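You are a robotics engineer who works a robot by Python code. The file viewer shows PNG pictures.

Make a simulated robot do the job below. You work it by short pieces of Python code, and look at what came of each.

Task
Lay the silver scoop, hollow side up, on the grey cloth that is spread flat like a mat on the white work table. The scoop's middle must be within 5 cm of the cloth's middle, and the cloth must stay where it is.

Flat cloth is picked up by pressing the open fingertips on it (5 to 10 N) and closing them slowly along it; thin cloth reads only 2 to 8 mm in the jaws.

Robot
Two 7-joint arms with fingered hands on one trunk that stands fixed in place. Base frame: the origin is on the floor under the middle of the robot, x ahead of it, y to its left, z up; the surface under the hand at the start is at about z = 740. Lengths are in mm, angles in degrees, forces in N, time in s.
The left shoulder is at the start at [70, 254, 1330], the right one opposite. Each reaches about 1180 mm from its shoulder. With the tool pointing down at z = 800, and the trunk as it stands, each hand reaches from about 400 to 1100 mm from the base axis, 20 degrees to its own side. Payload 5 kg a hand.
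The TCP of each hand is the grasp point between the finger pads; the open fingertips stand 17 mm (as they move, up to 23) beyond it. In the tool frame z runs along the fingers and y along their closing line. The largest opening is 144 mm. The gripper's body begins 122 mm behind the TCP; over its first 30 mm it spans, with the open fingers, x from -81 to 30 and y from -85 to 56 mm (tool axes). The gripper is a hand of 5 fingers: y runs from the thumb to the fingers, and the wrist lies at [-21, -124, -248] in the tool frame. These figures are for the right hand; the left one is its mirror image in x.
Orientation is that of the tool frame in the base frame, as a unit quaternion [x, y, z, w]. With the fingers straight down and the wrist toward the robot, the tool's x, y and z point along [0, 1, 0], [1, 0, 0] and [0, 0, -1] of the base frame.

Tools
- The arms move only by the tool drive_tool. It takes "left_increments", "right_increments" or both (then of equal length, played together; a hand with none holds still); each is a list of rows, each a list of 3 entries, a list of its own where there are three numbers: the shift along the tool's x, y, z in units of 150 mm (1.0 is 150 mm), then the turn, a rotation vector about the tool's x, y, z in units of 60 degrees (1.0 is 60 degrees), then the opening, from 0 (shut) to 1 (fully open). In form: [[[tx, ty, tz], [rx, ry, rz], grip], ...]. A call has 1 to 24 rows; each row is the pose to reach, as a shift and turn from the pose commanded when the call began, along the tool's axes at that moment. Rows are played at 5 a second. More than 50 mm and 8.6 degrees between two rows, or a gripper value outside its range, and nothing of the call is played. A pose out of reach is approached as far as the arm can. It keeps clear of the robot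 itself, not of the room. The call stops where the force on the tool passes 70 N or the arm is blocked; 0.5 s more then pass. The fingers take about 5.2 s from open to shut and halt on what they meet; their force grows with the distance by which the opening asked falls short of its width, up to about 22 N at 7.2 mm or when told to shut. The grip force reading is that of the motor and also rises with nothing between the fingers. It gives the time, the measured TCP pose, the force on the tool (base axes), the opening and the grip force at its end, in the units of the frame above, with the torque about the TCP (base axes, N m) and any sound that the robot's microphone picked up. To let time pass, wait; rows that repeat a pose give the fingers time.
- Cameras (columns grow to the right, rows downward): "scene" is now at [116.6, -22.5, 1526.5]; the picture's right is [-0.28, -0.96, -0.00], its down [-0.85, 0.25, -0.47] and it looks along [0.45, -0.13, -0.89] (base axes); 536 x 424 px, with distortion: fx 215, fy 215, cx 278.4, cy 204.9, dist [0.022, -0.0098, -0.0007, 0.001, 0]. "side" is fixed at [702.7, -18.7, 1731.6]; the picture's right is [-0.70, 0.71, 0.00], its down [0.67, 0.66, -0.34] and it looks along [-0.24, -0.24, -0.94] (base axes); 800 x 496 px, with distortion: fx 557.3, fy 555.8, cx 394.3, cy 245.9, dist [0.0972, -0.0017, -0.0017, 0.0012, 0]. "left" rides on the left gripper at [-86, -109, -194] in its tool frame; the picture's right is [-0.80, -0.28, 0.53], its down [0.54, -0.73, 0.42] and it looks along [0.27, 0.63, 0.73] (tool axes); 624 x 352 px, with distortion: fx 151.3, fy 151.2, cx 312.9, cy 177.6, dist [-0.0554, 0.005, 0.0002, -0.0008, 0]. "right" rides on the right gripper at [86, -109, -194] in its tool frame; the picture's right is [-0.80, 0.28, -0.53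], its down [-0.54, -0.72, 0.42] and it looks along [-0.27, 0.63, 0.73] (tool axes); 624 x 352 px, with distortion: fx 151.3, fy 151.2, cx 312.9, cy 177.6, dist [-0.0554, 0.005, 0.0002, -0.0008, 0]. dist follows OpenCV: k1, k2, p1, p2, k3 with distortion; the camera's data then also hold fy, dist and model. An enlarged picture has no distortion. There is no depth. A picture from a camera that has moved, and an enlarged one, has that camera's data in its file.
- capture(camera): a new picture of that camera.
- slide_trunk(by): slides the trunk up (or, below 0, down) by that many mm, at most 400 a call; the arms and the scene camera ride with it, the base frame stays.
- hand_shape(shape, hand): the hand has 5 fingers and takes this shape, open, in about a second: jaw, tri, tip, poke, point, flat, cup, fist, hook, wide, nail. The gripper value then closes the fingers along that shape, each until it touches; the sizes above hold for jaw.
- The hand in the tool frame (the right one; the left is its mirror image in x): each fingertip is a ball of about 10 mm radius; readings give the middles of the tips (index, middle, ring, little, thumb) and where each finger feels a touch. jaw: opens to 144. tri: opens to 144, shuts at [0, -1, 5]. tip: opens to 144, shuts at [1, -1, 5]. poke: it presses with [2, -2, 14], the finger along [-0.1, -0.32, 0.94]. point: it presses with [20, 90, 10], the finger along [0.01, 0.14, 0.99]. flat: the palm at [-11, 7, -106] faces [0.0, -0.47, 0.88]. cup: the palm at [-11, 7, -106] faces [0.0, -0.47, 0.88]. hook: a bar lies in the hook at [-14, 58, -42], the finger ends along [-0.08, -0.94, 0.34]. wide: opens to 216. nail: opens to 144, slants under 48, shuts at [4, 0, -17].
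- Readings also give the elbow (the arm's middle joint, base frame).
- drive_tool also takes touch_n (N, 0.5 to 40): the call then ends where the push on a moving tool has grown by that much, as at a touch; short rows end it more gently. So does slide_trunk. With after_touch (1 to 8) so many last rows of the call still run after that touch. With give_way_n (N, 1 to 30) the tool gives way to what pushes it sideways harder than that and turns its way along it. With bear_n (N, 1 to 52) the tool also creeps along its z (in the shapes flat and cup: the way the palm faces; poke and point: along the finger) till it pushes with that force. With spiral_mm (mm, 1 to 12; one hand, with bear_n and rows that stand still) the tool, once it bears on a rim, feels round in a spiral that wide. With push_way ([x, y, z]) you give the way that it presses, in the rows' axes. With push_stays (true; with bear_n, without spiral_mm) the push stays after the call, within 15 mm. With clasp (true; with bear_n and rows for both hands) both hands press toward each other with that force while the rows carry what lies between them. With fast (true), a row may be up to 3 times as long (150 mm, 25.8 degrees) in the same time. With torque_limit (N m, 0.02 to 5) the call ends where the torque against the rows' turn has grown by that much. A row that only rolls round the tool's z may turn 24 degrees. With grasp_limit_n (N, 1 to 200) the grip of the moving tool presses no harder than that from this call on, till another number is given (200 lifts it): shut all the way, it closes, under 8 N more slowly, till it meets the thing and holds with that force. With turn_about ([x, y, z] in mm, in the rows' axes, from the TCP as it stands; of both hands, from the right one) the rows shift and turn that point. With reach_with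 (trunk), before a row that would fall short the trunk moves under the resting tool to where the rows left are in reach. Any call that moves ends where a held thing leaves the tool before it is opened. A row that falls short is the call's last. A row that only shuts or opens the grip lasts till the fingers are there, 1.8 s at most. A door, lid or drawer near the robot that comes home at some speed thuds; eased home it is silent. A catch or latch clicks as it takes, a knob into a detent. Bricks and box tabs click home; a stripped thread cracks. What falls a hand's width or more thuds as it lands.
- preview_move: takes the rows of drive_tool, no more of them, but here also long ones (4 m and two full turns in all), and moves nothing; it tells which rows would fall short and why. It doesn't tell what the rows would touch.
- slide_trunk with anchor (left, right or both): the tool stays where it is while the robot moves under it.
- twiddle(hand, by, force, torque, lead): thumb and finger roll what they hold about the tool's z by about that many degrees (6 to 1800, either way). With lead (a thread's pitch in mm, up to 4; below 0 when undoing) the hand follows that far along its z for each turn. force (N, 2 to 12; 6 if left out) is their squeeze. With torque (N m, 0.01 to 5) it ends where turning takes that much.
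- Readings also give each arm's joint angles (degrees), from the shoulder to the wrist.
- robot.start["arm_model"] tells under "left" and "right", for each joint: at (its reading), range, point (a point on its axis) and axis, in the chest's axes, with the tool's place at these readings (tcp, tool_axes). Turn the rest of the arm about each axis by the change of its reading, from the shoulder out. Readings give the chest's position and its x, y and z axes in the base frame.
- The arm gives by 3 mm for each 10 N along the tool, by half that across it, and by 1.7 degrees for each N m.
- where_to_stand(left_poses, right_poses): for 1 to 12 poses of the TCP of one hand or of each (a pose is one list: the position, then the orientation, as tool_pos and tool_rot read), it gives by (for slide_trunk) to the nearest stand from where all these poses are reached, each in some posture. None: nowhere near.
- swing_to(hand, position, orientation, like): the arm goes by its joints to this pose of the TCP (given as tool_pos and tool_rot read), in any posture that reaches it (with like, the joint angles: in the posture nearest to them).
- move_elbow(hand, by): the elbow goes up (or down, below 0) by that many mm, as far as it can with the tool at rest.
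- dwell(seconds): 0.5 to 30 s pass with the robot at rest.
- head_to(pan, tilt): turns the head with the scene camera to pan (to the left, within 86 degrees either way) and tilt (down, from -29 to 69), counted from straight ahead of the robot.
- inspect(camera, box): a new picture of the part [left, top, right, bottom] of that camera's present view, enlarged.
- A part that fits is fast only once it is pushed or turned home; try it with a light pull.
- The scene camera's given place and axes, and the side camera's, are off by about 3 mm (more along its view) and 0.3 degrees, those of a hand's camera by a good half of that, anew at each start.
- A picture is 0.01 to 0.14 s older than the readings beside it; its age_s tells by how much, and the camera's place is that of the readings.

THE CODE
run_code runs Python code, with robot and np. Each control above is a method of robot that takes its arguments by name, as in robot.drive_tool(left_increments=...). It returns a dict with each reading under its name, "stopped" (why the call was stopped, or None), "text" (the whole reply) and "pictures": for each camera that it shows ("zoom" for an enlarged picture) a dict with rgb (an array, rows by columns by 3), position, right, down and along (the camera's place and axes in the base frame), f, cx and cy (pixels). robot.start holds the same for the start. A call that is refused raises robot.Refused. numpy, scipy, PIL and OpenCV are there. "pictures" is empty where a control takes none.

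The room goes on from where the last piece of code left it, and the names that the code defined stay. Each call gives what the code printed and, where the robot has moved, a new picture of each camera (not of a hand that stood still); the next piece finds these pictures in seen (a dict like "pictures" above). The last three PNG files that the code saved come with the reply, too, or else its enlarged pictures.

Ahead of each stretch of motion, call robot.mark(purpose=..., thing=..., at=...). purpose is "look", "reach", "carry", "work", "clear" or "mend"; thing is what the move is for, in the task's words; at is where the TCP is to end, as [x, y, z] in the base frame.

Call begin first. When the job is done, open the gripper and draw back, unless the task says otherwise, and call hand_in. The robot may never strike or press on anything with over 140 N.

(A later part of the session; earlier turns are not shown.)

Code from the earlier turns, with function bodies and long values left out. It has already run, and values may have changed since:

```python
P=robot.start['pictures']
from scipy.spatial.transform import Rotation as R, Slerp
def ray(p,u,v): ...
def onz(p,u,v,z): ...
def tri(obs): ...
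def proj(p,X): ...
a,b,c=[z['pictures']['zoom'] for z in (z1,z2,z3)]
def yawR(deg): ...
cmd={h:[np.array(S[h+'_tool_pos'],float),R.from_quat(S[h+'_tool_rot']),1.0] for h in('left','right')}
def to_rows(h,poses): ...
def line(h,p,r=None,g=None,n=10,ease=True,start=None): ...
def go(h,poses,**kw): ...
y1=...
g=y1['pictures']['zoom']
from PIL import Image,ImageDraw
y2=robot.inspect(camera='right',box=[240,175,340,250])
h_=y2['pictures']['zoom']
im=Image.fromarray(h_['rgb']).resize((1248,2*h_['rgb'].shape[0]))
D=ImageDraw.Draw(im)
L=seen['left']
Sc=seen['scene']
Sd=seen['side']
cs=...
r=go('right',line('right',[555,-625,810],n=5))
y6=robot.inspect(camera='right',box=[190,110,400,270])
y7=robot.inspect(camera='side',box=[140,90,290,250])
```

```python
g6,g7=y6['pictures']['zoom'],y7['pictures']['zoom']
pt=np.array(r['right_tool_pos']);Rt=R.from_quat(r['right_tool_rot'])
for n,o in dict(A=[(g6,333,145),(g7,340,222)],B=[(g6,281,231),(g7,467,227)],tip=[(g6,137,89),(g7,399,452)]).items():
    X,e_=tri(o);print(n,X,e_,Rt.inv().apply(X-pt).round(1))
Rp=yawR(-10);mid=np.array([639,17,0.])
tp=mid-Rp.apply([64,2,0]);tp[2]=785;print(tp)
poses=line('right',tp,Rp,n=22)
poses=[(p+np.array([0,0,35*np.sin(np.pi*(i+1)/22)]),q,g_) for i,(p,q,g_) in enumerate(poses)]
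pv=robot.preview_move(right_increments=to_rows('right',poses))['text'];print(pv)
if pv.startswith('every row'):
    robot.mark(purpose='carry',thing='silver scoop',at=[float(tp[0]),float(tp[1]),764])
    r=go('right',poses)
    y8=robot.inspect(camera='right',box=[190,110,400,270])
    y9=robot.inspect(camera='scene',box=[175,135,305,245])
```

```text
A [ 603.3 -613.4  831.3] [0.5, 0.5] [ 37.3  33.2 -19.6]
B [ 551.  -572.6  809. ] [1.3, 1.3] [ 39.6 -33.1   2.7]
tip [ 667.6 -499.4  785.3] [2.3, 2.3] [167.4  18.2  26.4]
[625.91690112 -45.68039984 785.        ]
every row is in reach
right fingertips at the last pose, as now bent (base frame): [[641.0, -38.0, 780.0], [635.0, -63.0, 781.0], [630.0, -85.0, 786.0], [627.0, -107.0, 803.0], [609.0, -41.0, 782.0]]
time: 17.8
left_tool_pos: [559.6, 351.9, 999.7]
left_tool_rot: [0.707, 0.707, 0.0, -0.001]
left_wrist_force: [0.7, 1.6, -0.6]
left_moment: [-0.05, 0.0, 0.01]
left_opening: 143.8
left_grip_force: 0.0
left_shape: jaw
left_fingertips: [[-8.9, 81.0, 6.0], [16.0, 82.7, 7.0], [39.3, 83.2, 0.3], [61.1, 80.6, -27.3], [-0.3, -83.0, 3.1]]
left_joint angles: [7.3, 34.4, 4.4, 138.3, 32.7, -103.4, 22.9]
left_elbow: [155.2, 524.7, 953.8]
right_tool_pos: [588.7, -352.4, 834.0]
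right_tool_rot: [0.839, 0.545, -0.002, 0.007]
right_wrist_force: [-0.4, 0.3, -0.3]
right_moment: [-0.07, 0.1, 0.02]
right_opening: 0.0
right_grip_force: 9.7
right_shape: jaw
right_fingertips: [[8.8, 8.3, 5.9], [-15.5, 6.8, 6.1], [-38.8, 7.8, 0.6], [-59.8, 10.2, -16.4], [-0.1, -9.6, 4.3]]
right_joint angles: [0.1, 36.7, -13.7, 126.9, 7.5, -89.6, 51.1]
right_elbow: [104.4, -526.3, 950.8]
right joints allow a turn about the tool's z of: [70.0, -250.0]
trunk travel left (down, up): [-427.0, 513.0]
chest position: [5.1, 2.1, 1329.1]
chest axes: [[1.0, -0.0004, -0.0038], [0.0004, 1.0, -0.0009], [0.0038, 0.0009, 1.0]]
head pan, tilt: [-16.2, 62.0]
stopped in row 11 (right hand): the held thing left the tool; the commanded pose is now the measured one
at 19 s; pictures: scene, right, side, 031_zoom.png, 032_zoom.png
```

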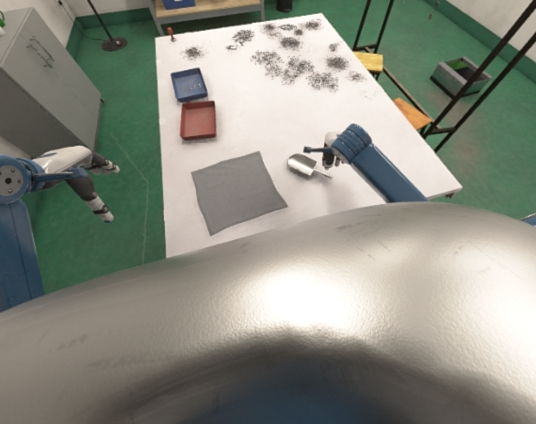

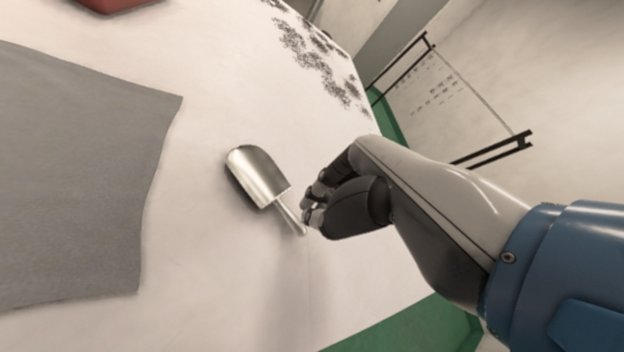

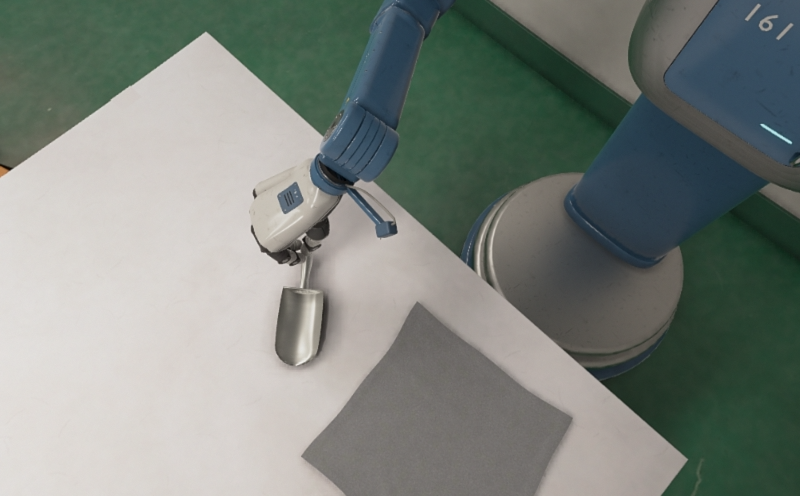

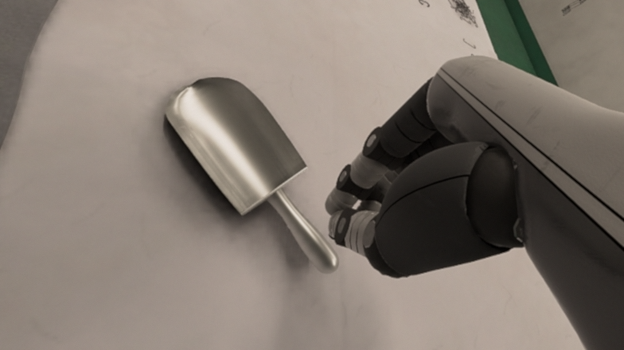

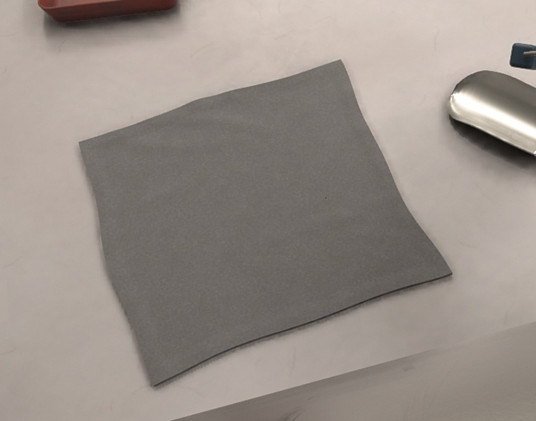

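```python
w1=robot.inspect(camera='side',box=[240,230,370,380])
w2=robot.inspect(camera='right',box=[210,135,330,245])
w3=robot.inspect(camera='scene',box=[272,135,352,200])
print(robot.capture(camera='right')['text'])
```

```text
taken
at 19 s; pictures: 034_zoom.png, 035_zoom.png, 036_zoom.png
```

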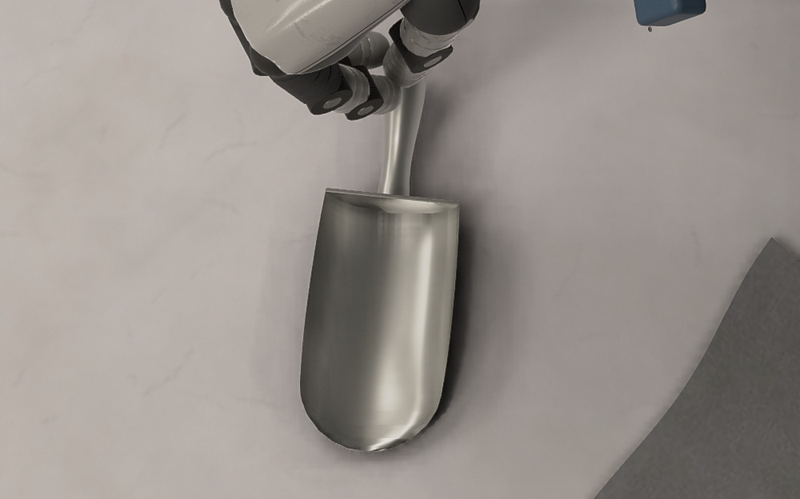

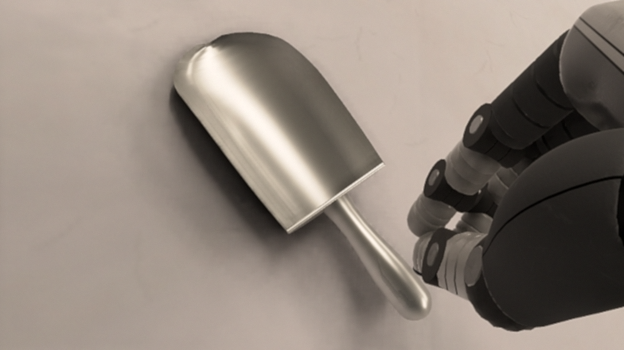

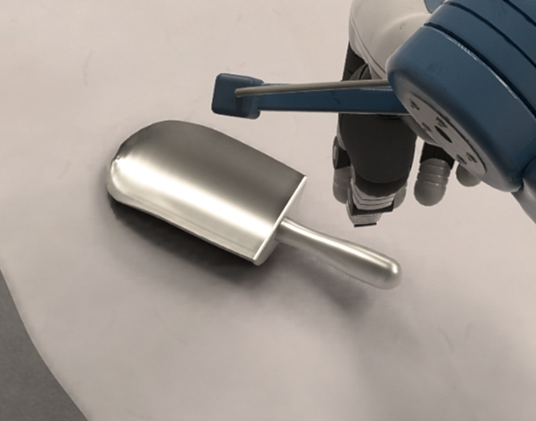

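```python
a2,c2,b2=[z['pictures']['zoom'] for z in (w1,w2,w3)]
for n,o in dict(A=[(a2,326,190),(c2,383,164),(b2,306,177)],B=[(a2,460,202),(c2,288,232),(b2,254,262)],tip=[(a2,372,452),(c2,208,44),(b2,115,157)],neck=[(a2,396,192),(c2,337,208),(b2,287,231)]).items():
    print(n,tri(o[:2]),tri(o))
print('ball',tri([(c2,413,301),(b2,386,273)]),[onz(c2,413,301,z).round(1) for z in(760,765,770)])
print('neck',[onz(c2,337,208,z).round(1) for z in(755,760,765)])
print('side axis',onz(a2,396,192,760),onz(a2,405,100,763))
# earlier reference
print('old side axis',onz(a,377,192,760),onz(a,368,100,763))
print('old right',onz(h_,475/2,330/2,760),onz(h_,785/2,485/2,765))
```

```text
A (array([ 649.5, -346.7,  777.5]), [1.1, 1.1]) (array([ 649.4, -348.8,  777.4]), [3.0, 0.9, 3.9])
B (array([ 603. , -294.8,  763.6]), [0.9, 0.9]) (array([ 602.7, -296.6,  763.4]), [2.7, 0.9, 3.5])
tip (array([ 726.5, -235.5,  745.1]), [2.3, 2.3]) (array([ 725.5, -237.6,  747.4]), [4.8, 0.2, 4.9])
neck (array([ 622.8, -324.8,  758.7]), [0.7, 0.7]) (array([ 622.5, -327. ,  759.5]), [3.0, 1.7, 4.7])
ball (array([ 568.8, -378.5,  763.1]), [2.7, 2.7]) [array([ 568.6, -377.2,  760. ]), array([ 567.8, -374.4,  765. ]), array([ 566.9, -371.5,  770. ])]
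neck [array([ 624.2, -326.9,  755. ]), array([ 622.3, -325. ,  760. ]), array([ 620.5, -323.2,  765. ])]
side axis [ 623.02626579 -323.70423057  760.        ] [ 584.43024418 -357.85472207  763.        ]
old side axis [ 568.85489174 -609.49617264  760.        ] [ 536.24120523 -655.07962844  763.        ]
old right [ 570.92402149 -607.09036529  760.        ] [ 527.18019508 -667.30765394  765.        ]
at 19 s; pictures: none, as the robot has not moved
```

```python
tg=np.array([601.8,-344.2,757.]);Rg=yawR(-43.5)
robot.mark(purpose='mend',thing='silver scoop',at=tg.tolist())
p0,r0,_=cmd['right']
sl=Slerp([0,1],R.concatenate([r0,Rg]));poses=[];N=16
for i in range(1,N+1):
    t=i/N;s=(1-np.cos(np.pi*min(1,t/0.6)))/2;sz=(1-np.cos(np.pi*t**1.3))/2
    p=p0+(tg-p0)*np.array([s,s,sz]);poses.append((p,sl(min(s,1)),0.33))
r=go('right',poses,touch_n=4)
w4=robot.inspect(camera='right',box=[250,150,370,250])
w5=robot.inspect(camera='side',box=[255,225,365,335])
```

```text
time: 24.2
left_tool_pos: [558.1, 351.4, 999.7]
left_tool_rot: [0.707, 0.707, 0.0, -0.001]
left_wrist_force: [-0.5, -0.2, 0.2]
left_moment: [0.03, 0.01, -0.01]
left_opening: 143.8
left_grip_force: 0.2
left_shape: jaw
left_fingertips: [[-8.9, 81.0, 6.0], [16.0, 82.7, 7.0], [39.3, 83.2, 0.3], [61.1, 80.6, -27.3], [-0.3, -83.0, 3.1]]
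left_joint angles: [7.3, 34.4, 4.5, 138.3, 32.8, -103.4, 22.9]
left_elbow: [155.2, 524.7, 953.8]
right_tool_pos: [601.4, -344.9, 757.7]
right_tool_rot: [0.918, 0.397, 0.001, 0.0]
right_wrist_force: [0.4, -0.2, 2.4]
right_moment: [-0.01, -0.04, 0.01]
right_opening: 48.7
right_grip_force: 0.1
right_shape: jaw
right_fingertips: [[7.3, 33.1, 6.0], [-15.8, 34.4, 4.4], [-39.0, 34.7, -0.3], [-60.0, 37.0, -17.7], [-0.1, -35.9, 4.5]]
right_touch: [[14.5, 35.0, 16.4], -, -, -, [5.3, -40.1, 16.7]]
right_joint angles: [1.1, 27.1, -17.5, 116.9, -7.3, -92.7, 64.9]
right_elbow: [113.2, -459.2, 907.4]
right joints allow a turn about the tool's z of: [60.0, -260.0]
trunk travel left (down, up): [-427.0, 513.0]
chest position: [5.0, 1.1, 1328.6]
chest axes: [[1.0, 0.0, -0.0033], [0.0, 1.0, -0.0004], [0.0033, 0.0004, 1.0]]
head pan, tilt: [-16.2, 62.0]
at 24 s; pictures: scene, right, side, 039_zoom.png, 040_zoom.png
```

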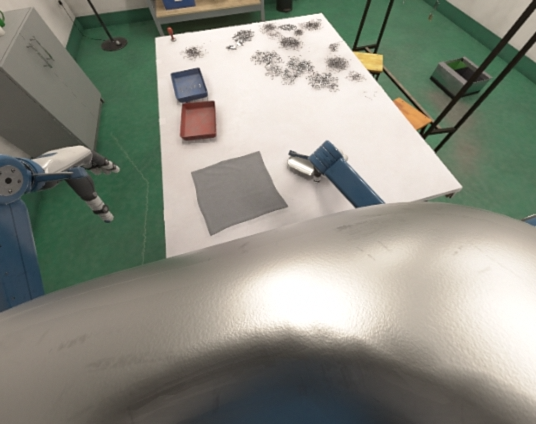

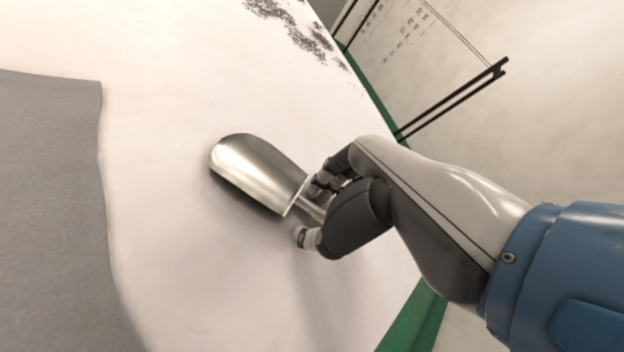

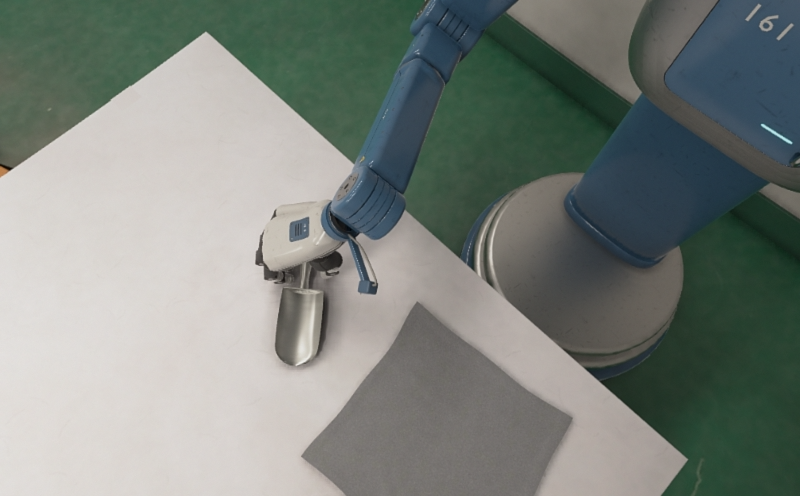

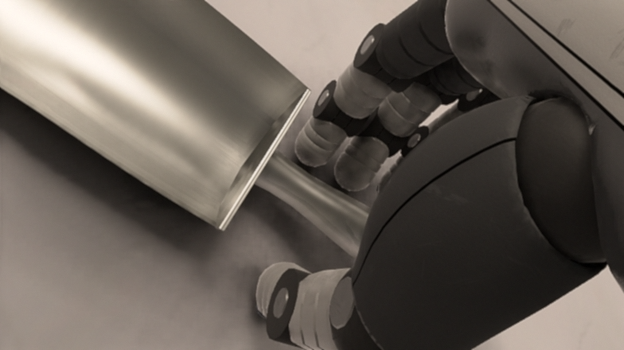

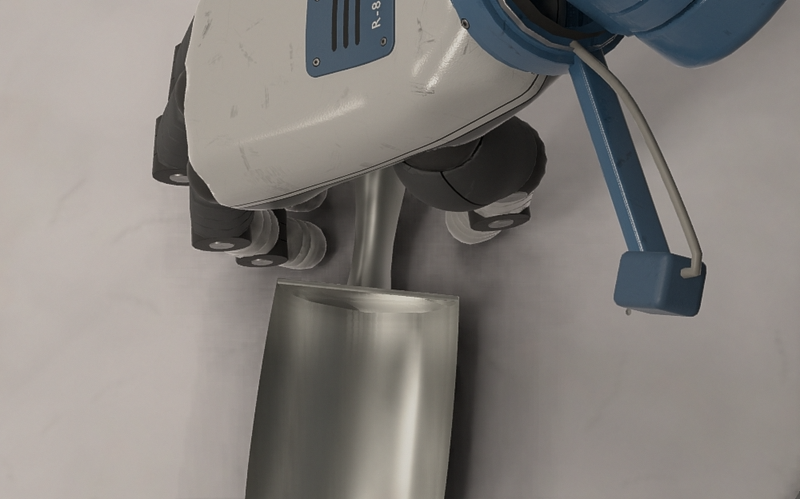

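```python
p,q,_=cmd['right'];p=p+np.array([0,0,1.5])
r=go('right',[(p,q,0.28),(p,q,0.0),(p,q,0.0)])
w6=robot.inspect(camera='right',box=[190,110,400,270])
w7=robot.inspect(camera='side',box=[240,230,370,380])
```

```text
time: 26.8
left_tool_pos: [558.3, 351.3, 999.7]
left_tool_rot: [0.707, 0.707, 0.0, -0.001]
left_wrist_force: [-0.4, 0.1, 0.1]
left_mean force: [-0.47, 0.06, 0.12]
left_moment: [-0.02, 0.02, 0.0]
left_opening: 143.8
left_grip_force: 0.0
left_shape: jaw
left_fingertips: [[-8.9, 81.0, 6.0], [16.0, 82.7, 7.0], [39.3, 83.2, 0.3], [61.1, 80.6, -27.3], [-0.3, -83.0, 3.1]]
left_joint angles: [7.3, 34.4, 4.5, 138.3, 32.8, -103.4, 22.9]
left_elbow: [155.2, 524.7, 953.8]
right_tool_pos: [600.9, -345.3, 757.5]
right_tool_rot: [0.918, 0.397, 0.001, 0.0]
right_wrist_force: [1.0, -0.3, -0.1]
right_mean force: [0.32, 0.48, 0.08]
right_moment: [0.0, 0.01, 0.0]
right_opening: 4.1
right_grip_force: 22.1
right_shape: jaw
right_fingertips: [[9.0, 7.8, 4.8], [-15.1, 4.8, 3.6], [-39.1, 4.3, -0.8], [-60.9, 8.5, -17.2], [1.3, -5.9, 1.2]]
right_touch: [[8.6, 11.8, -17.0], -, -, -, -]
right_joint angles: [1.1, 27.2, -17.5, 117.0, -7.3, -92.7, 64.9]
right_elbow: [110.5, -457.2, 906.8]
right joints allow a turn about the tool's z of: [60.0, -260.0]
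trunk travel left (down, up): [-427.0, 513.0]
chest position: [5.2, 1.0, 1328.5]
chest axes: [[1.0, 0.0, -0.0035], [0.0, 1.0, -0.0003], [0.0035, 0.0003, 1.0]]
head pan, tilt: [-16.2, 62.0]
at 27 s; pictures: scene, right, side, 043_zoom.png, 044_zoom.png
```

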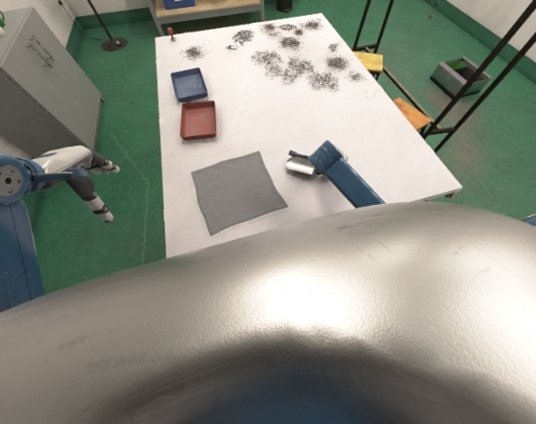

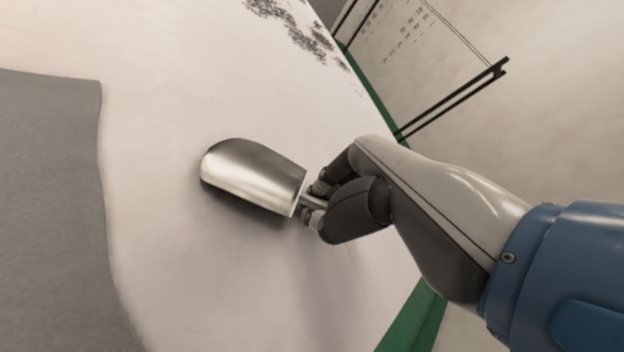

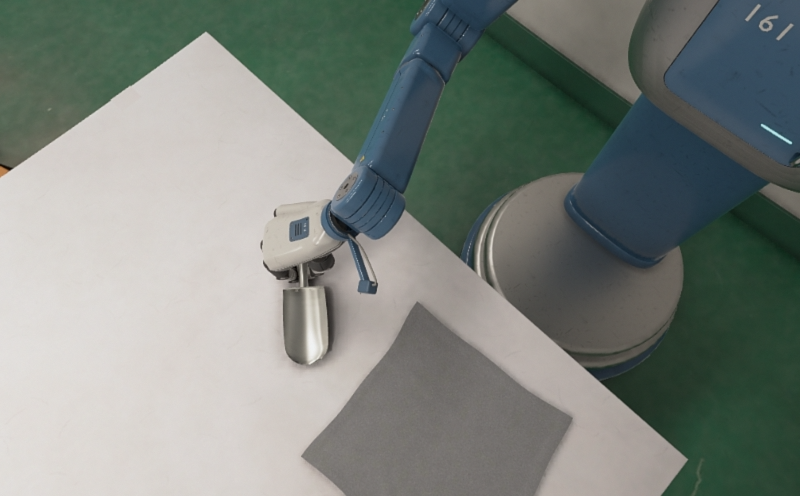

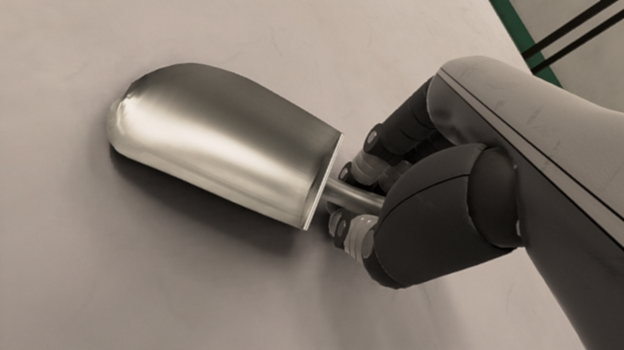

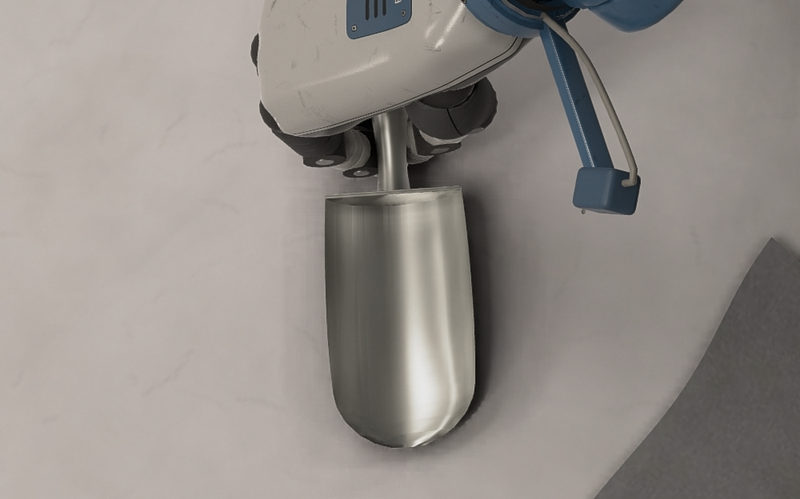

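```python
c3,a3=w6['pictures']['zoom'],w7['pictures']['zoom']
pt=np.array(r['right_tool_pos']);Rt=R.from_quat(r['right_tool_rot'])
for n,o in dict(A=[(c3,342,134),(a3,326,198)],B=[(c3,306,230),(a3,460,187)],tip=[(c3,121,98),(a3,410,447)]).items():
    X,e_=tri(o);print(n,X,e_,Rt.inv().apply(X-pt).round(1))
# rim profile on the high side, from the pictures of the resting scoop
A_=np.array([649.5,-346.7,777.5]);B_=np.array([603,-294.8,763.6]);u_=np.array([.74,.672,0]);v_=np.array([.672,-.74,0])
rim_side=np.array([(326,190),(318,230),(311,270),(305,310),(301,350),(300,385),(305,410),(320,433),(345,447)],float)
rim_r=np.array([(383,164),(362,131),(340,101),(318,72),(298,50),(280,38),(255,32),(228,34),(208,44)],float)
def dense(P_,n=200):
    t=np.linspace(0,len(P_)-1,n);return np.c_[np.interp(t,range(len(P_)),P_[:,0]),np.interp(t,range(len(P_)),P_[:,1])]
for s in rim_side:
    best=min(((tri([(a2,*s),(c2,*q_)])) for q_ in dense(rim_r)),key=lambda x:x[1][0]+0.001*abs(x[0][2]-770))
    X=best[0];m=(A_+B_)/2;print(round((X-m)@u_,1),round((X-m)@v_,1),X[2],best[1])
for q_ in rim_r[:5]:
    o,d_=ray(c2,*q_);t=((A_-o)@v_)/(d_@v_);X=o+t*d_;print('on wall plane',round((X-A_)@u_,1),X[2].round(1))
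w8=robot.inspect(camera='left',box=[540,30,624,110])
```

```text
A [ 652.6 -338.6  791.1] [1.1, 1.1] [ 40.4  33.1 -33.5]
B [ 598.2 -295.7  781.3] [1.3, 1.3] [ 34.3 -35.9 -23.8]
tip [ 710.4 -221.   746.1] [0.2, 0.2] [165.5  -5.4  11.7]
1.7 33.4 781.2 [0.0, 0.0]
23.8 35.2 782.0 [0.0, 0.0]
45.0 36.8 780.7 [0.1, 0.1]
65.6 38.2 778.6 [0.1, 0.1]
86.3 38.2 776.9 [0.1, 0.1]
103.2 38.3 770.1 [0.0, 0.0]
114.6 36.1 762.2 [0.1, 0.1]
125.0 28.7 754.7 [0.1, 0.1]
130.9 16.2 748.2 [0.1, 0.1]
on wall plane -0.9 778.7
on wall plane 23.8 782.4
on wall plane 47.3 783.3
on wall plane 70.4 783.5
on wall plane 89.9 780.8
at 27 s; pictures: 046_zoom.png
```

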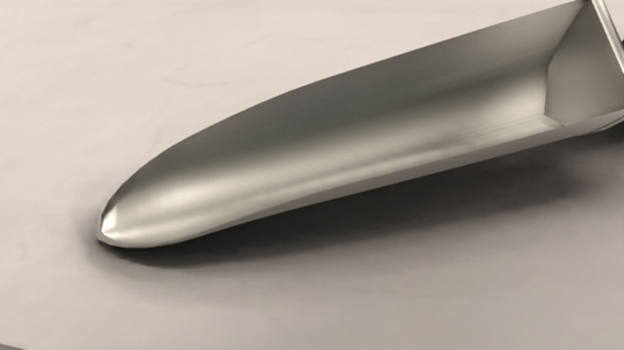

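```python
robot.mark(purpose='mend',thing='silver scoop',at=[669,-322,772])
p,q,_=cmd['right']
def bez(P_,n):
    from math import comb
    P_=np.array(P_,float);k=len(P_)-1;out=[]
    for i in range(1,n+1):
        s=(1-np.cos(np.pi*i/n))/2
        out.append(sum(comb(k,j)*s**j*(1-s)**(k-j)*P_[j] for j in range(k+1)))
    return out
poses=[(p,q,0.25)]+[(x,q,0.25) for x in bez([p,p+[0,0,60],p+[0,0,75],[669,-322,825],[669,-322,808]],12)]
r=go('right',poses)
v1=robot.inspect(camera='right',box=[230,140,360,270])
v2=robot.inspect(camera='side',box=[240,230,370,380])
v3=robot.inspect(camera='left',box=[550,30,624,110])
```

```text
time: 30.9
left_tool_pos: [558.1, 351.5, 999.5]
left_tool_rot: [0.707, 0.707, 0.0, -0.001]
left_wrist_force: [-0.1, 0.3, 0.8]
left_moment: [0.01, -0.02, 0.0]
left_opening: 143.8
left_grip_force: 0.0
left_shape: jaw
left_fingertips: [[-8.9, 81.0, 6.0], [16.0, 82.7, 7.0], [39.3, 83.2, 0.3], [61.1, 80.6, -27.3], [-0.3, -83.0, 3.1]]
left_joint angles: [7.2, 34.4, 4.6, 138.4, 32.8, -103.4, 22.9]
left_elbow: [153.3, 518.7, 952.2]
right_tool_pos: [667.5, -322.8, 807.9]
right_tool_rot: [0.918, 0.397, 0.001, 0.0]
right_wrist_force: [0.3, 0.2, -0.3]
right_moment: [0.0, 0.0, 0.02]
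right_opening: 36.8
right_grip_force: 0.1
right_shape: jaw
right_fingertips: [[9.8, 28.1, 6.3], [-15.3, 28.5, 4.5], [-38.7, 29.3, 0.7], [-61.3, 30.5, -17.7], [0.6, -29.2, 3.9]]
right_joint angles: [12.0, 24.1, -19.7, 112.5, -6.2, -98.3, 61.9]
right_elbow: [191.9, -434.0, 913.2]
right joints allow a turn about the tool's z of: [60.0, -260.0]
trunk travel left (down, up): [-427.0, 513.0]
chest position: [5.4, 0.1, 1329.6]
chest axes: [[1.0, 0.0, -0.0038], [0.0, 1.0, -0.0005], [0.0038, 0.0005, 1.0]]
head pan, tilt: [-16.2, 62.0]
at 31 s; pictures: scene, right, side, 048_zoom.png, 049_zoom.png, 050_zoom.png
```

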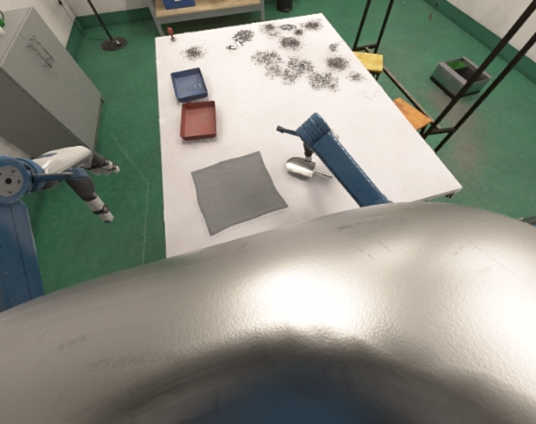

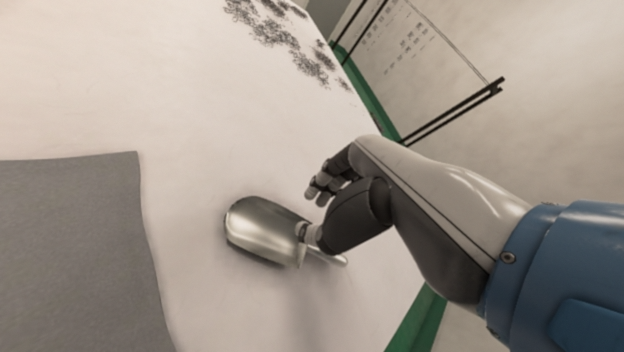

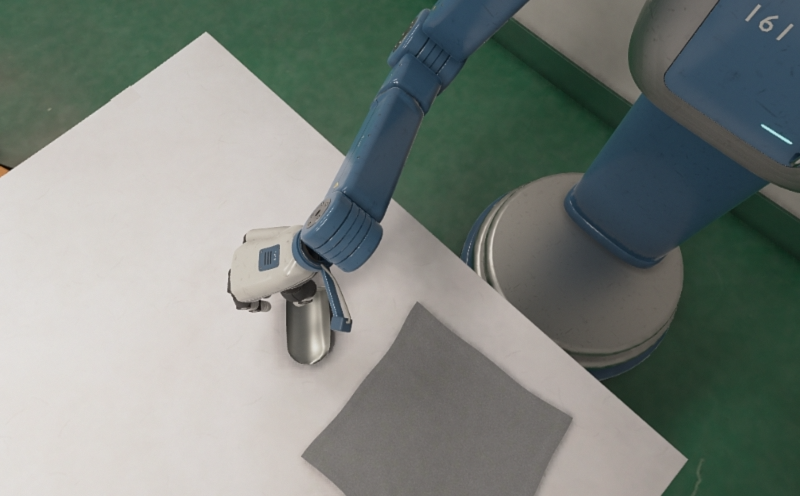

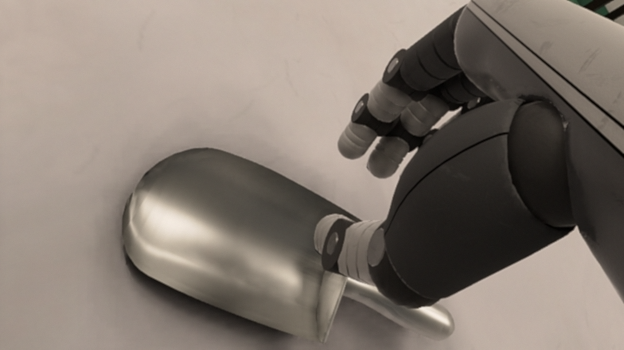

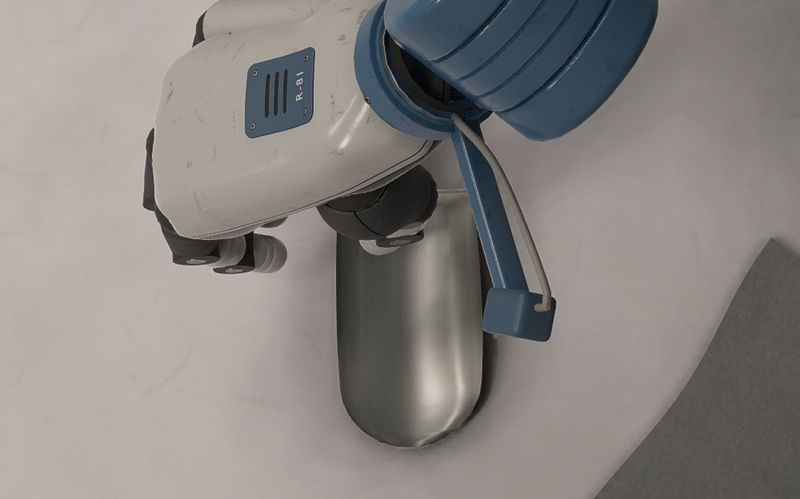

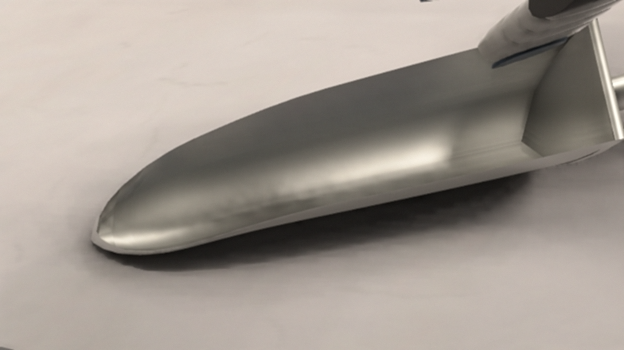

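```python
c4,a4,l4=[z['pictures']['zoom'] for z in (v1,v2,v3)]
print('B',tri([(c4,323,342),(l4,620,138)]),onz(c4,323,342,764),onz(a4,467,191,764))
print('A',onz(l4,596,20,779))
print('ball',onz(c4,436,321,764))
print('tip',tri([(c4,135,195),(a4,420,447)]))
for q_ in[(336,240),(336,280),(337,320),(338,360)]: print('side rim',onz(a4,*q_,779).round(1))
for q_ in[(358,218),(320,196),(280,174),(245,158)]: print('right rim',onz(c4,*q_,779).round(1))
for q_ in[(326,190),(318,230),(311,270),(305,310),(301,350)]: print('old side rim',onz(a2,*q_,779).round(1))
v4=robot.inspect(camera='scene',box=[272,135,352,200])
```

```text
B (array([ 594.1, -293.2,  769.6]), [2.5, 2.5]) [ 590.62468931 -297.60293441  764.        ] [ 596.19732814 -295.49176268  764.        ]
A [ 647.36164767 -339.40024611  779.        ]
ball [ 565.6493283  -382.85180918  764.        ]
tip (array([ 707.1, -222.5,  726.4]), [1.5, 1.5])
side rim [ 664.3 -321.   779. ]
side rim [ 678.7 -305.   779. ]
side rim [ 692.4 -288.9  779. ]
side rim [ 706. -273.  779.]
right rim [ 648.7 -338.6  779. ]
right rim [ 669.5 -316.4  779. ]
right rim [ 689.2 -294.4  779. ]
right rim [ 703.5 -275.8  779. ]
old side rim [ 649.8 -345.1  779. ]
old side rim [ 667.4 -331.8  779. ]
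old side rim [ 684.3 -318.3  779. ]
old side rim [ 700.5 -304.7  779. ]
old side rim [ 715.9 -290.5  779. ]
at 31 s; pictures: 052_zoom.png
```

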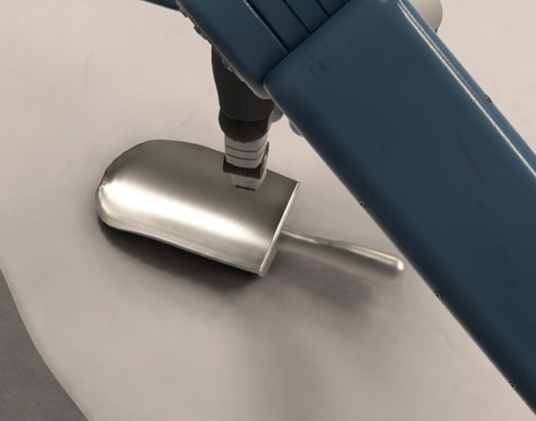

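```python
robot.mark(purpose='mend',thing='silver scoop',at=[663,-320.5,771.5])
r=go('right',line('right',[663,-320.5,771.5],None,0.18,n=7),touch_n=4)
if r['stopped'] is None:
    p,q,_=cmd['right']
    r=go('right',[(p,q,0.0),(p,q,0.0)])
v5=robot.inspect(camera='right',box=[215,125,365,275])
v6=robot.inspect(camera='side',box=[240,230,370,380])
v7=robot.inspect(camera='left',box=[550,20,624,100])
```

```text
time: 33.2
left_tool_pos: [558.2, 351.5, 999.6]
left_tool_rot: [0.707, 0.707, 0.0, -0.001]
left_wrist_force: [-0.1, 0.5, -0.9]
left_moment: [0.01, 0.01, -0.03]
left_opening: 143.8
left_grip_force: 0.0
left_shape: jaw
left_fingertips: [[-8.9, 81.0, 6.0], [16.0, 82.7, 7.0], [39.3, 83.2, 0.3], [61.1, 80.6, -27.3], [-0.3, -83.0, 3.1]]
left_joint angles: [7.2, 34.4, 4.5, 138.4, 32.8, -103.4, 22.9]
left_elbow: [153.3, 518.7, 952.2]
right_tool_pos: [660.4, -319.7, 771.0]
right_tool_rot: [0.918, 0.397, 0.001, 0.0]
right_wrist_force: [0.3, 0.1, 0.1]
right_moment: [-0.03, 0.01, -0.01]
right_opening: 25.9
right_grip_force: 0.1
right_shape: jaw
right_fingertips: [[8.2, 22.1, 6.2], [-15.0, 23.1, 5.1], [-38.9, 22.8, 1.1], [-61.3, 27.3, -16.8], [0.2, -23.0, 4.4]]
right_joint angles: [9.5, 23.6, -20.2, 110.4, -7.8, -94.3, 63.4]
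right_elbow: [172.3, -431.0, 907.7]
right joints allow a turn about the tool's z of: [60.0, -260.0]
trunk travel left (down, up): [-427.0, 513.0]
chest position: [5.3, 0.1, 1329.6]
chest axes: [[1.0, 0.0, -0.0038], [0.0, 1.0, -0.0005], [0.0038, 0.0005, 1.0]]
head pan, tilt: [-16.2, 62.0]
time: 35.2
left_tool_pos: [558.2, 351.5, 999.6]
left_tool_rot: [0.707, 0.707, 0.0, -0.001]
left_wrist_force: [0.6, -1.1, -0.8]
left_mean force: [-0.07, -0.02, -0.22]
left_moment: [-0.02, 0.05, -0.01]
left_opening: 143.8
left_grip_force: 0.1
left_shape: jaw
left_fingertips: [[-8.9, 81.0, 6.0], [16.0, 82.7, 7.0], [39.3, 83.2, 0.3], [61.1, 80.6, -27.3], [-0.3, -83.0, 3.1]]
left_joint angles: [7.2, 34.4, 4.5, 138.4, 32.8, -103.3, 22.9]
left_elbow: [153.3, 518.7, 952.2]
right_tool_pos: [660.4, -319.6, 771.4]
right_tool_rot: [0.918, 0.397, 0.001, -0.001]
right_wrist_force: [-0.7, -0.4, 0.9]
right_mean force: [-0.43, 0.06, 0.42]
right_moment: [0.03, 0.04, 0.01]
right_opening: 0.2
right_grip_force: 21.9
right_shape: jaw
right_fingertips: [[9.3, 7.9, 6.1], [-16.4, 9.1, 4.7], [-39.9, 3.6, 1.0], [-61.3, 6.1, -16.8], [-0.4, -10.9, 3.1]]
right_touch: [[8.5, -0.4, 3.6], [-16.3, 1.7, 2.6], -, -, [1.7, -2.9, 7.9]]
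right_joint angles: [9.6, 23.6, -20.1, 110.4, -7.7, -94.4, 63.4]
right_elbow: [176.8, -430.7, 906.3]
right joints allow a turn about the tool's z of: [60.0, -260.0]
trunk travel left (down, up): [-427.0, 513.0]
chest position: [5.2, 0.2, 1329.6]
chest axes: [[1.0, 0.0, -0.0037], [0.0, 1.0, -0.0005], [0.0037, 0.0005, 1.0]]
head pan, tilt: [-16.2, 62.0]
at 35 s; pictures: scene, right, side, 055_zoom.png, 056_zoom.png, 057_zoom.png
```

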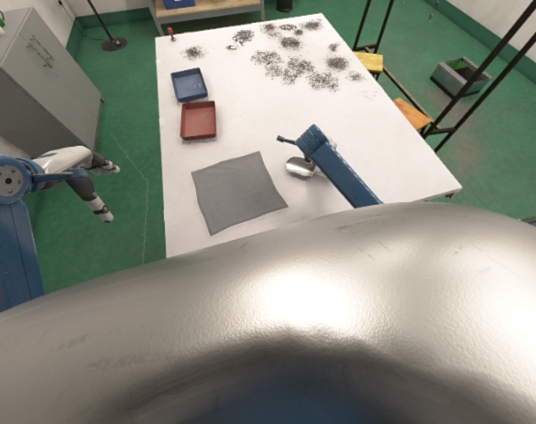

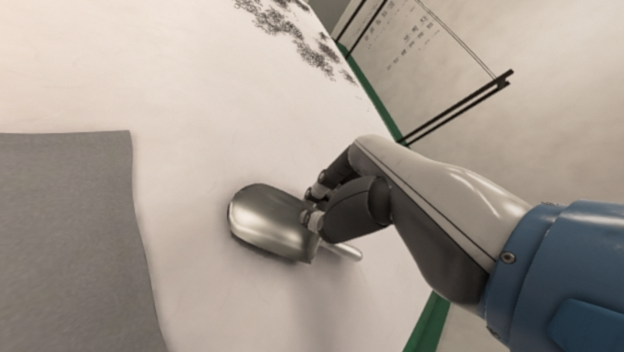

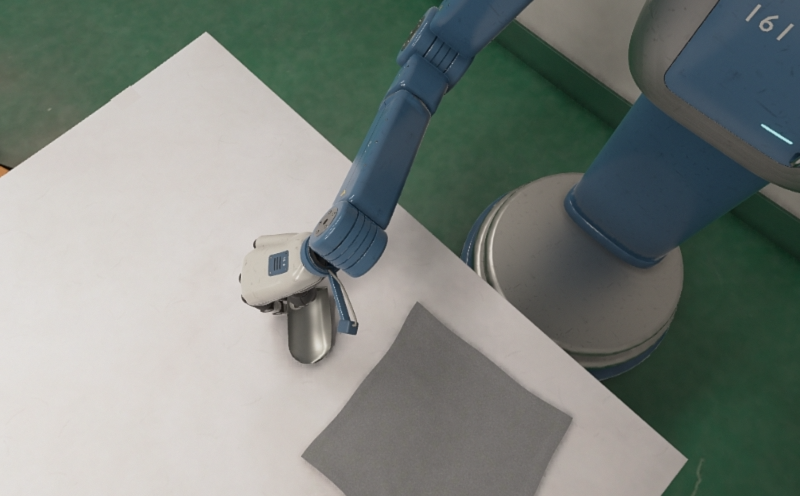

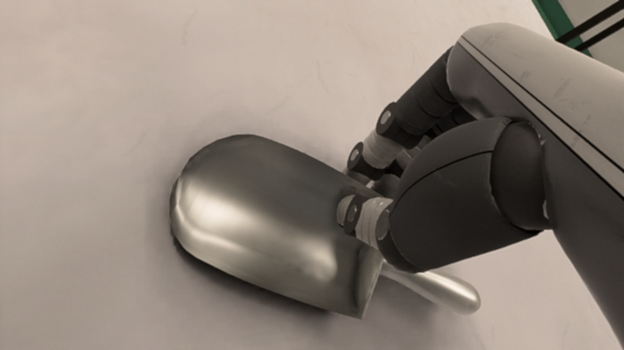

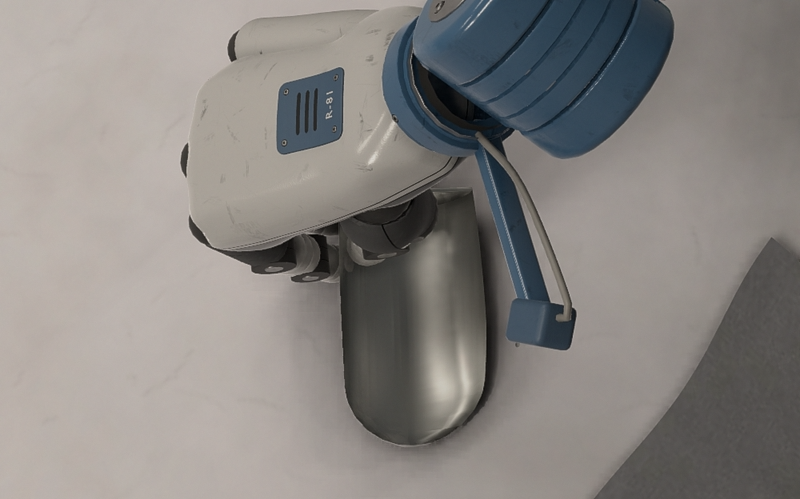

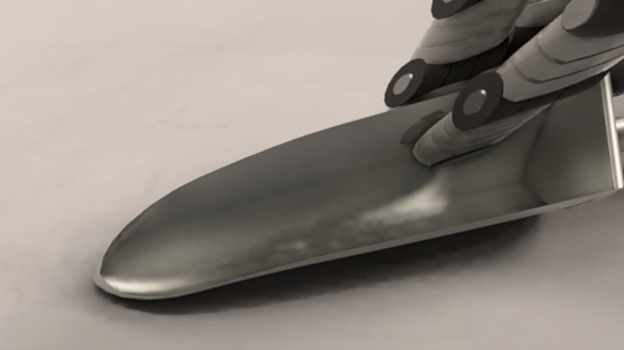

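```python
robot.mark(purpose='carry',thing='silver scoop',at=[668,0,774])
r=go('right',line('right',[663,-314,806],n=6))
v8=robot.inspect(camera='right',box=[215,125,365,275])
v9=robot.inspect(camera='left',box=[550,10,624,90])
v10=robot.inspect(camera='scene',box=[272,130,352,195])
```

```text
time: 36.7
left_tool_pos: [558.3, 351.4, 999.7]
left_tool_rot: [0.707, 0.707, 0.0, -0.001]
left_wrist_force: [0.1, -0.4, 0.2]
left_moment: [-0.02, -0.01, 0.02]
left_opening: 143.8
left_grip_force: 0.0
left_shape: jaw
left_fingertips: [[-8.9, 81.0, 6.0], [16.0, 82.7, 7.0], [39.3, 83.2, 0.3], [61.1, 80.6, -27.3], [-0.3, -83.0, 3.1]]
left_joint angles: [7.3, 34.4, 4.6, 138.4, 32.8, -103.5, 22.9]
left_elbow: [153.4, 520.0, 951.7]
right_tool_pos: [661.2, -315.4, 806.1]
right_tool_rot: [0.918, 0.397, 0.001, 0.001]
right_wrist_force: [-0.4, 0.7, -1.6]
right_moment: [-0.02, -0.03, 0.01]
right_opening: 0.2
right_grip_force: 21.8
right_shape: jaw
right_fingertips: [[8.6, 5.7, 6.0], [-16.4, 9.1, 4.7], [-39.9, 3.6, 1.0], [-61.1, 5.1, -16.6], [-0.4, -10.9, 3.1]]
right_touch: [[8.0, -1.3, 4.7], [-16.6, -0.4, 5.3], -, -, [1.2, -2.5, 5.6]]
right_joint angles: [11.5, 23.7, -20.3, 113.3, -7.1, -98.8, 62.4]
right_elbow: [191.1, -431.6, 912.5]
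right joints allow a turn about the tool's z of: [50.0, -260.0]
trunk travel left (down, up): [-427.0, 513.0]
chest position: [6.0, 1.1, 1329.4]
chest axes: [[1.0, 0.0, -0.0039], [0.0, 1.0, -0.0004], [0.0039, 0.0004, 1.0]]
head pan, tilt: [-16.2, 62.0]
at 37 s; pictures: scene, right, side, 060_zoom.png, 061_zoom.png, 062_zoom.png
```

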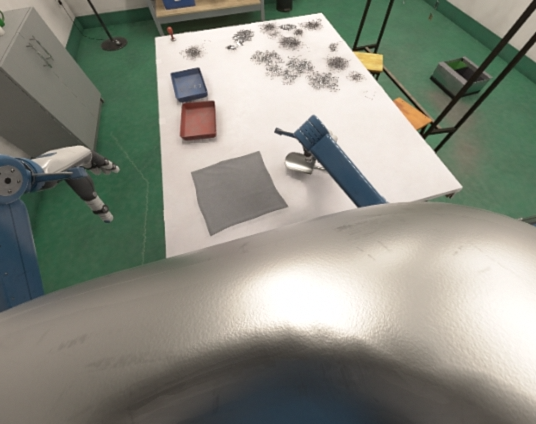

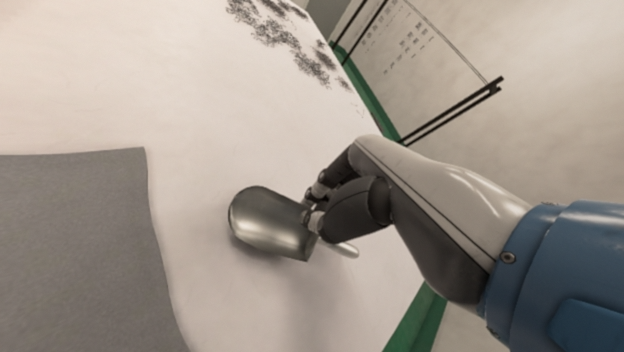

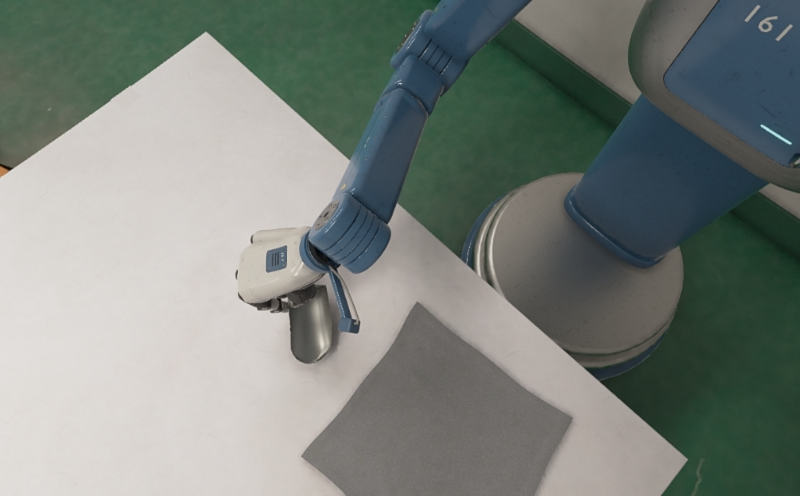

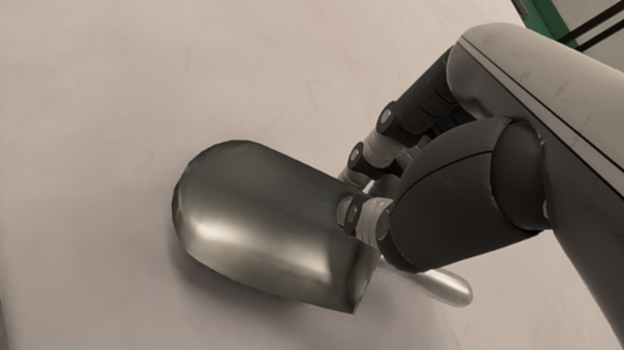

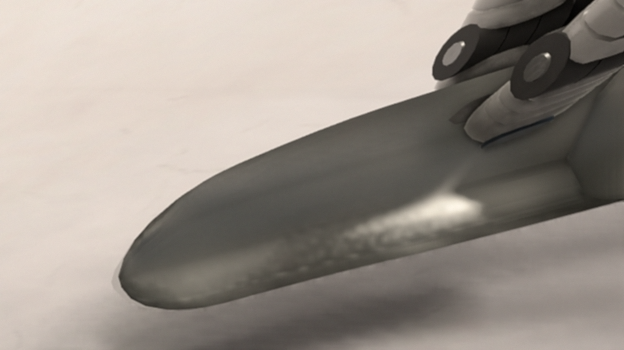

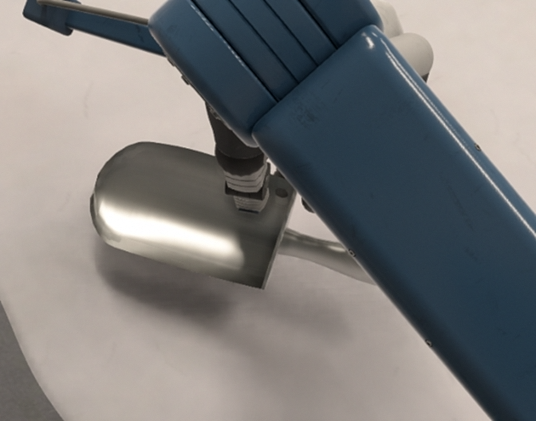

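```python
v11=robot.inspect(camera='side',box=[255,265,365,375])
c5,l5,b5,a5=[z['pictures']['zoom'] for z in (v8,v9,v10,v11)]
pt=np.array(r['right_tool_pos']);Rt=R.from_quat(r['right_tool_rot'])
X,e_=tri([(c5,353,314),(b5,263,289)]);print('B',X,e_,Rt.inv().apply(X-pt).round(1))
v12=robot.inspect(camera='scene',box=[280,135,340,185])
```

```text
B [ 592.7 -298.9  781.5] [1.1, 1.1] [-34.9 -61.3  24.4]
at 37 s; pictures: 064_zoom.png, 065_zoom.png
```

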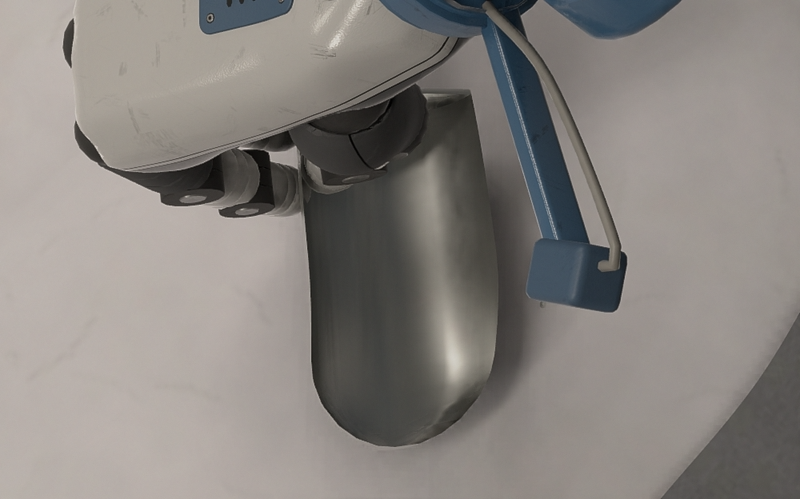

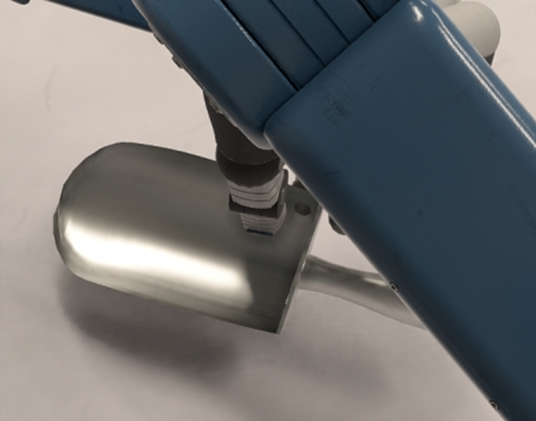

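```python
for yaw in(-35,-20,-5):
  for roll in(0,8,14):
    Rp=yawR(yaw)*R.from_euler('x',roll,degrees=True)
    tp=np.array([639,17,0.])-Rp.apply([-9,-31,16]);tp[2]=800
    t2=tp.copy();t2[2]=772
    print(yaw,roll,tp.round(1),robot.preview_move(right_increments=to_rows('right',line('right',tp,Rp,n=20)+[(t2,Rp,0)]))['text'].split('\n')[0][:250])
```

```text
-35 0 [669.6   6.6 800. ] every row is in reach
-35 8 [671.1   5.5 800. ] every row is in reach
-35 14 [672.    4.9 800. ] every row is in reach
-20 0 [671.2  14.9 800. ] every row is in reach
-20 8 [673.   14.2 800. ] every row is in reach
-20 14 [674.   13.8 800. ] every row is in reach
-5 0 [670.7  23.3 800. ] every row is in reach
-5 8 [672.6  23.1 800. ] every row is in reach
-5 14 [673.6  23.  800. ] every row is in reach
at 37 s; pictures: scene, side
```

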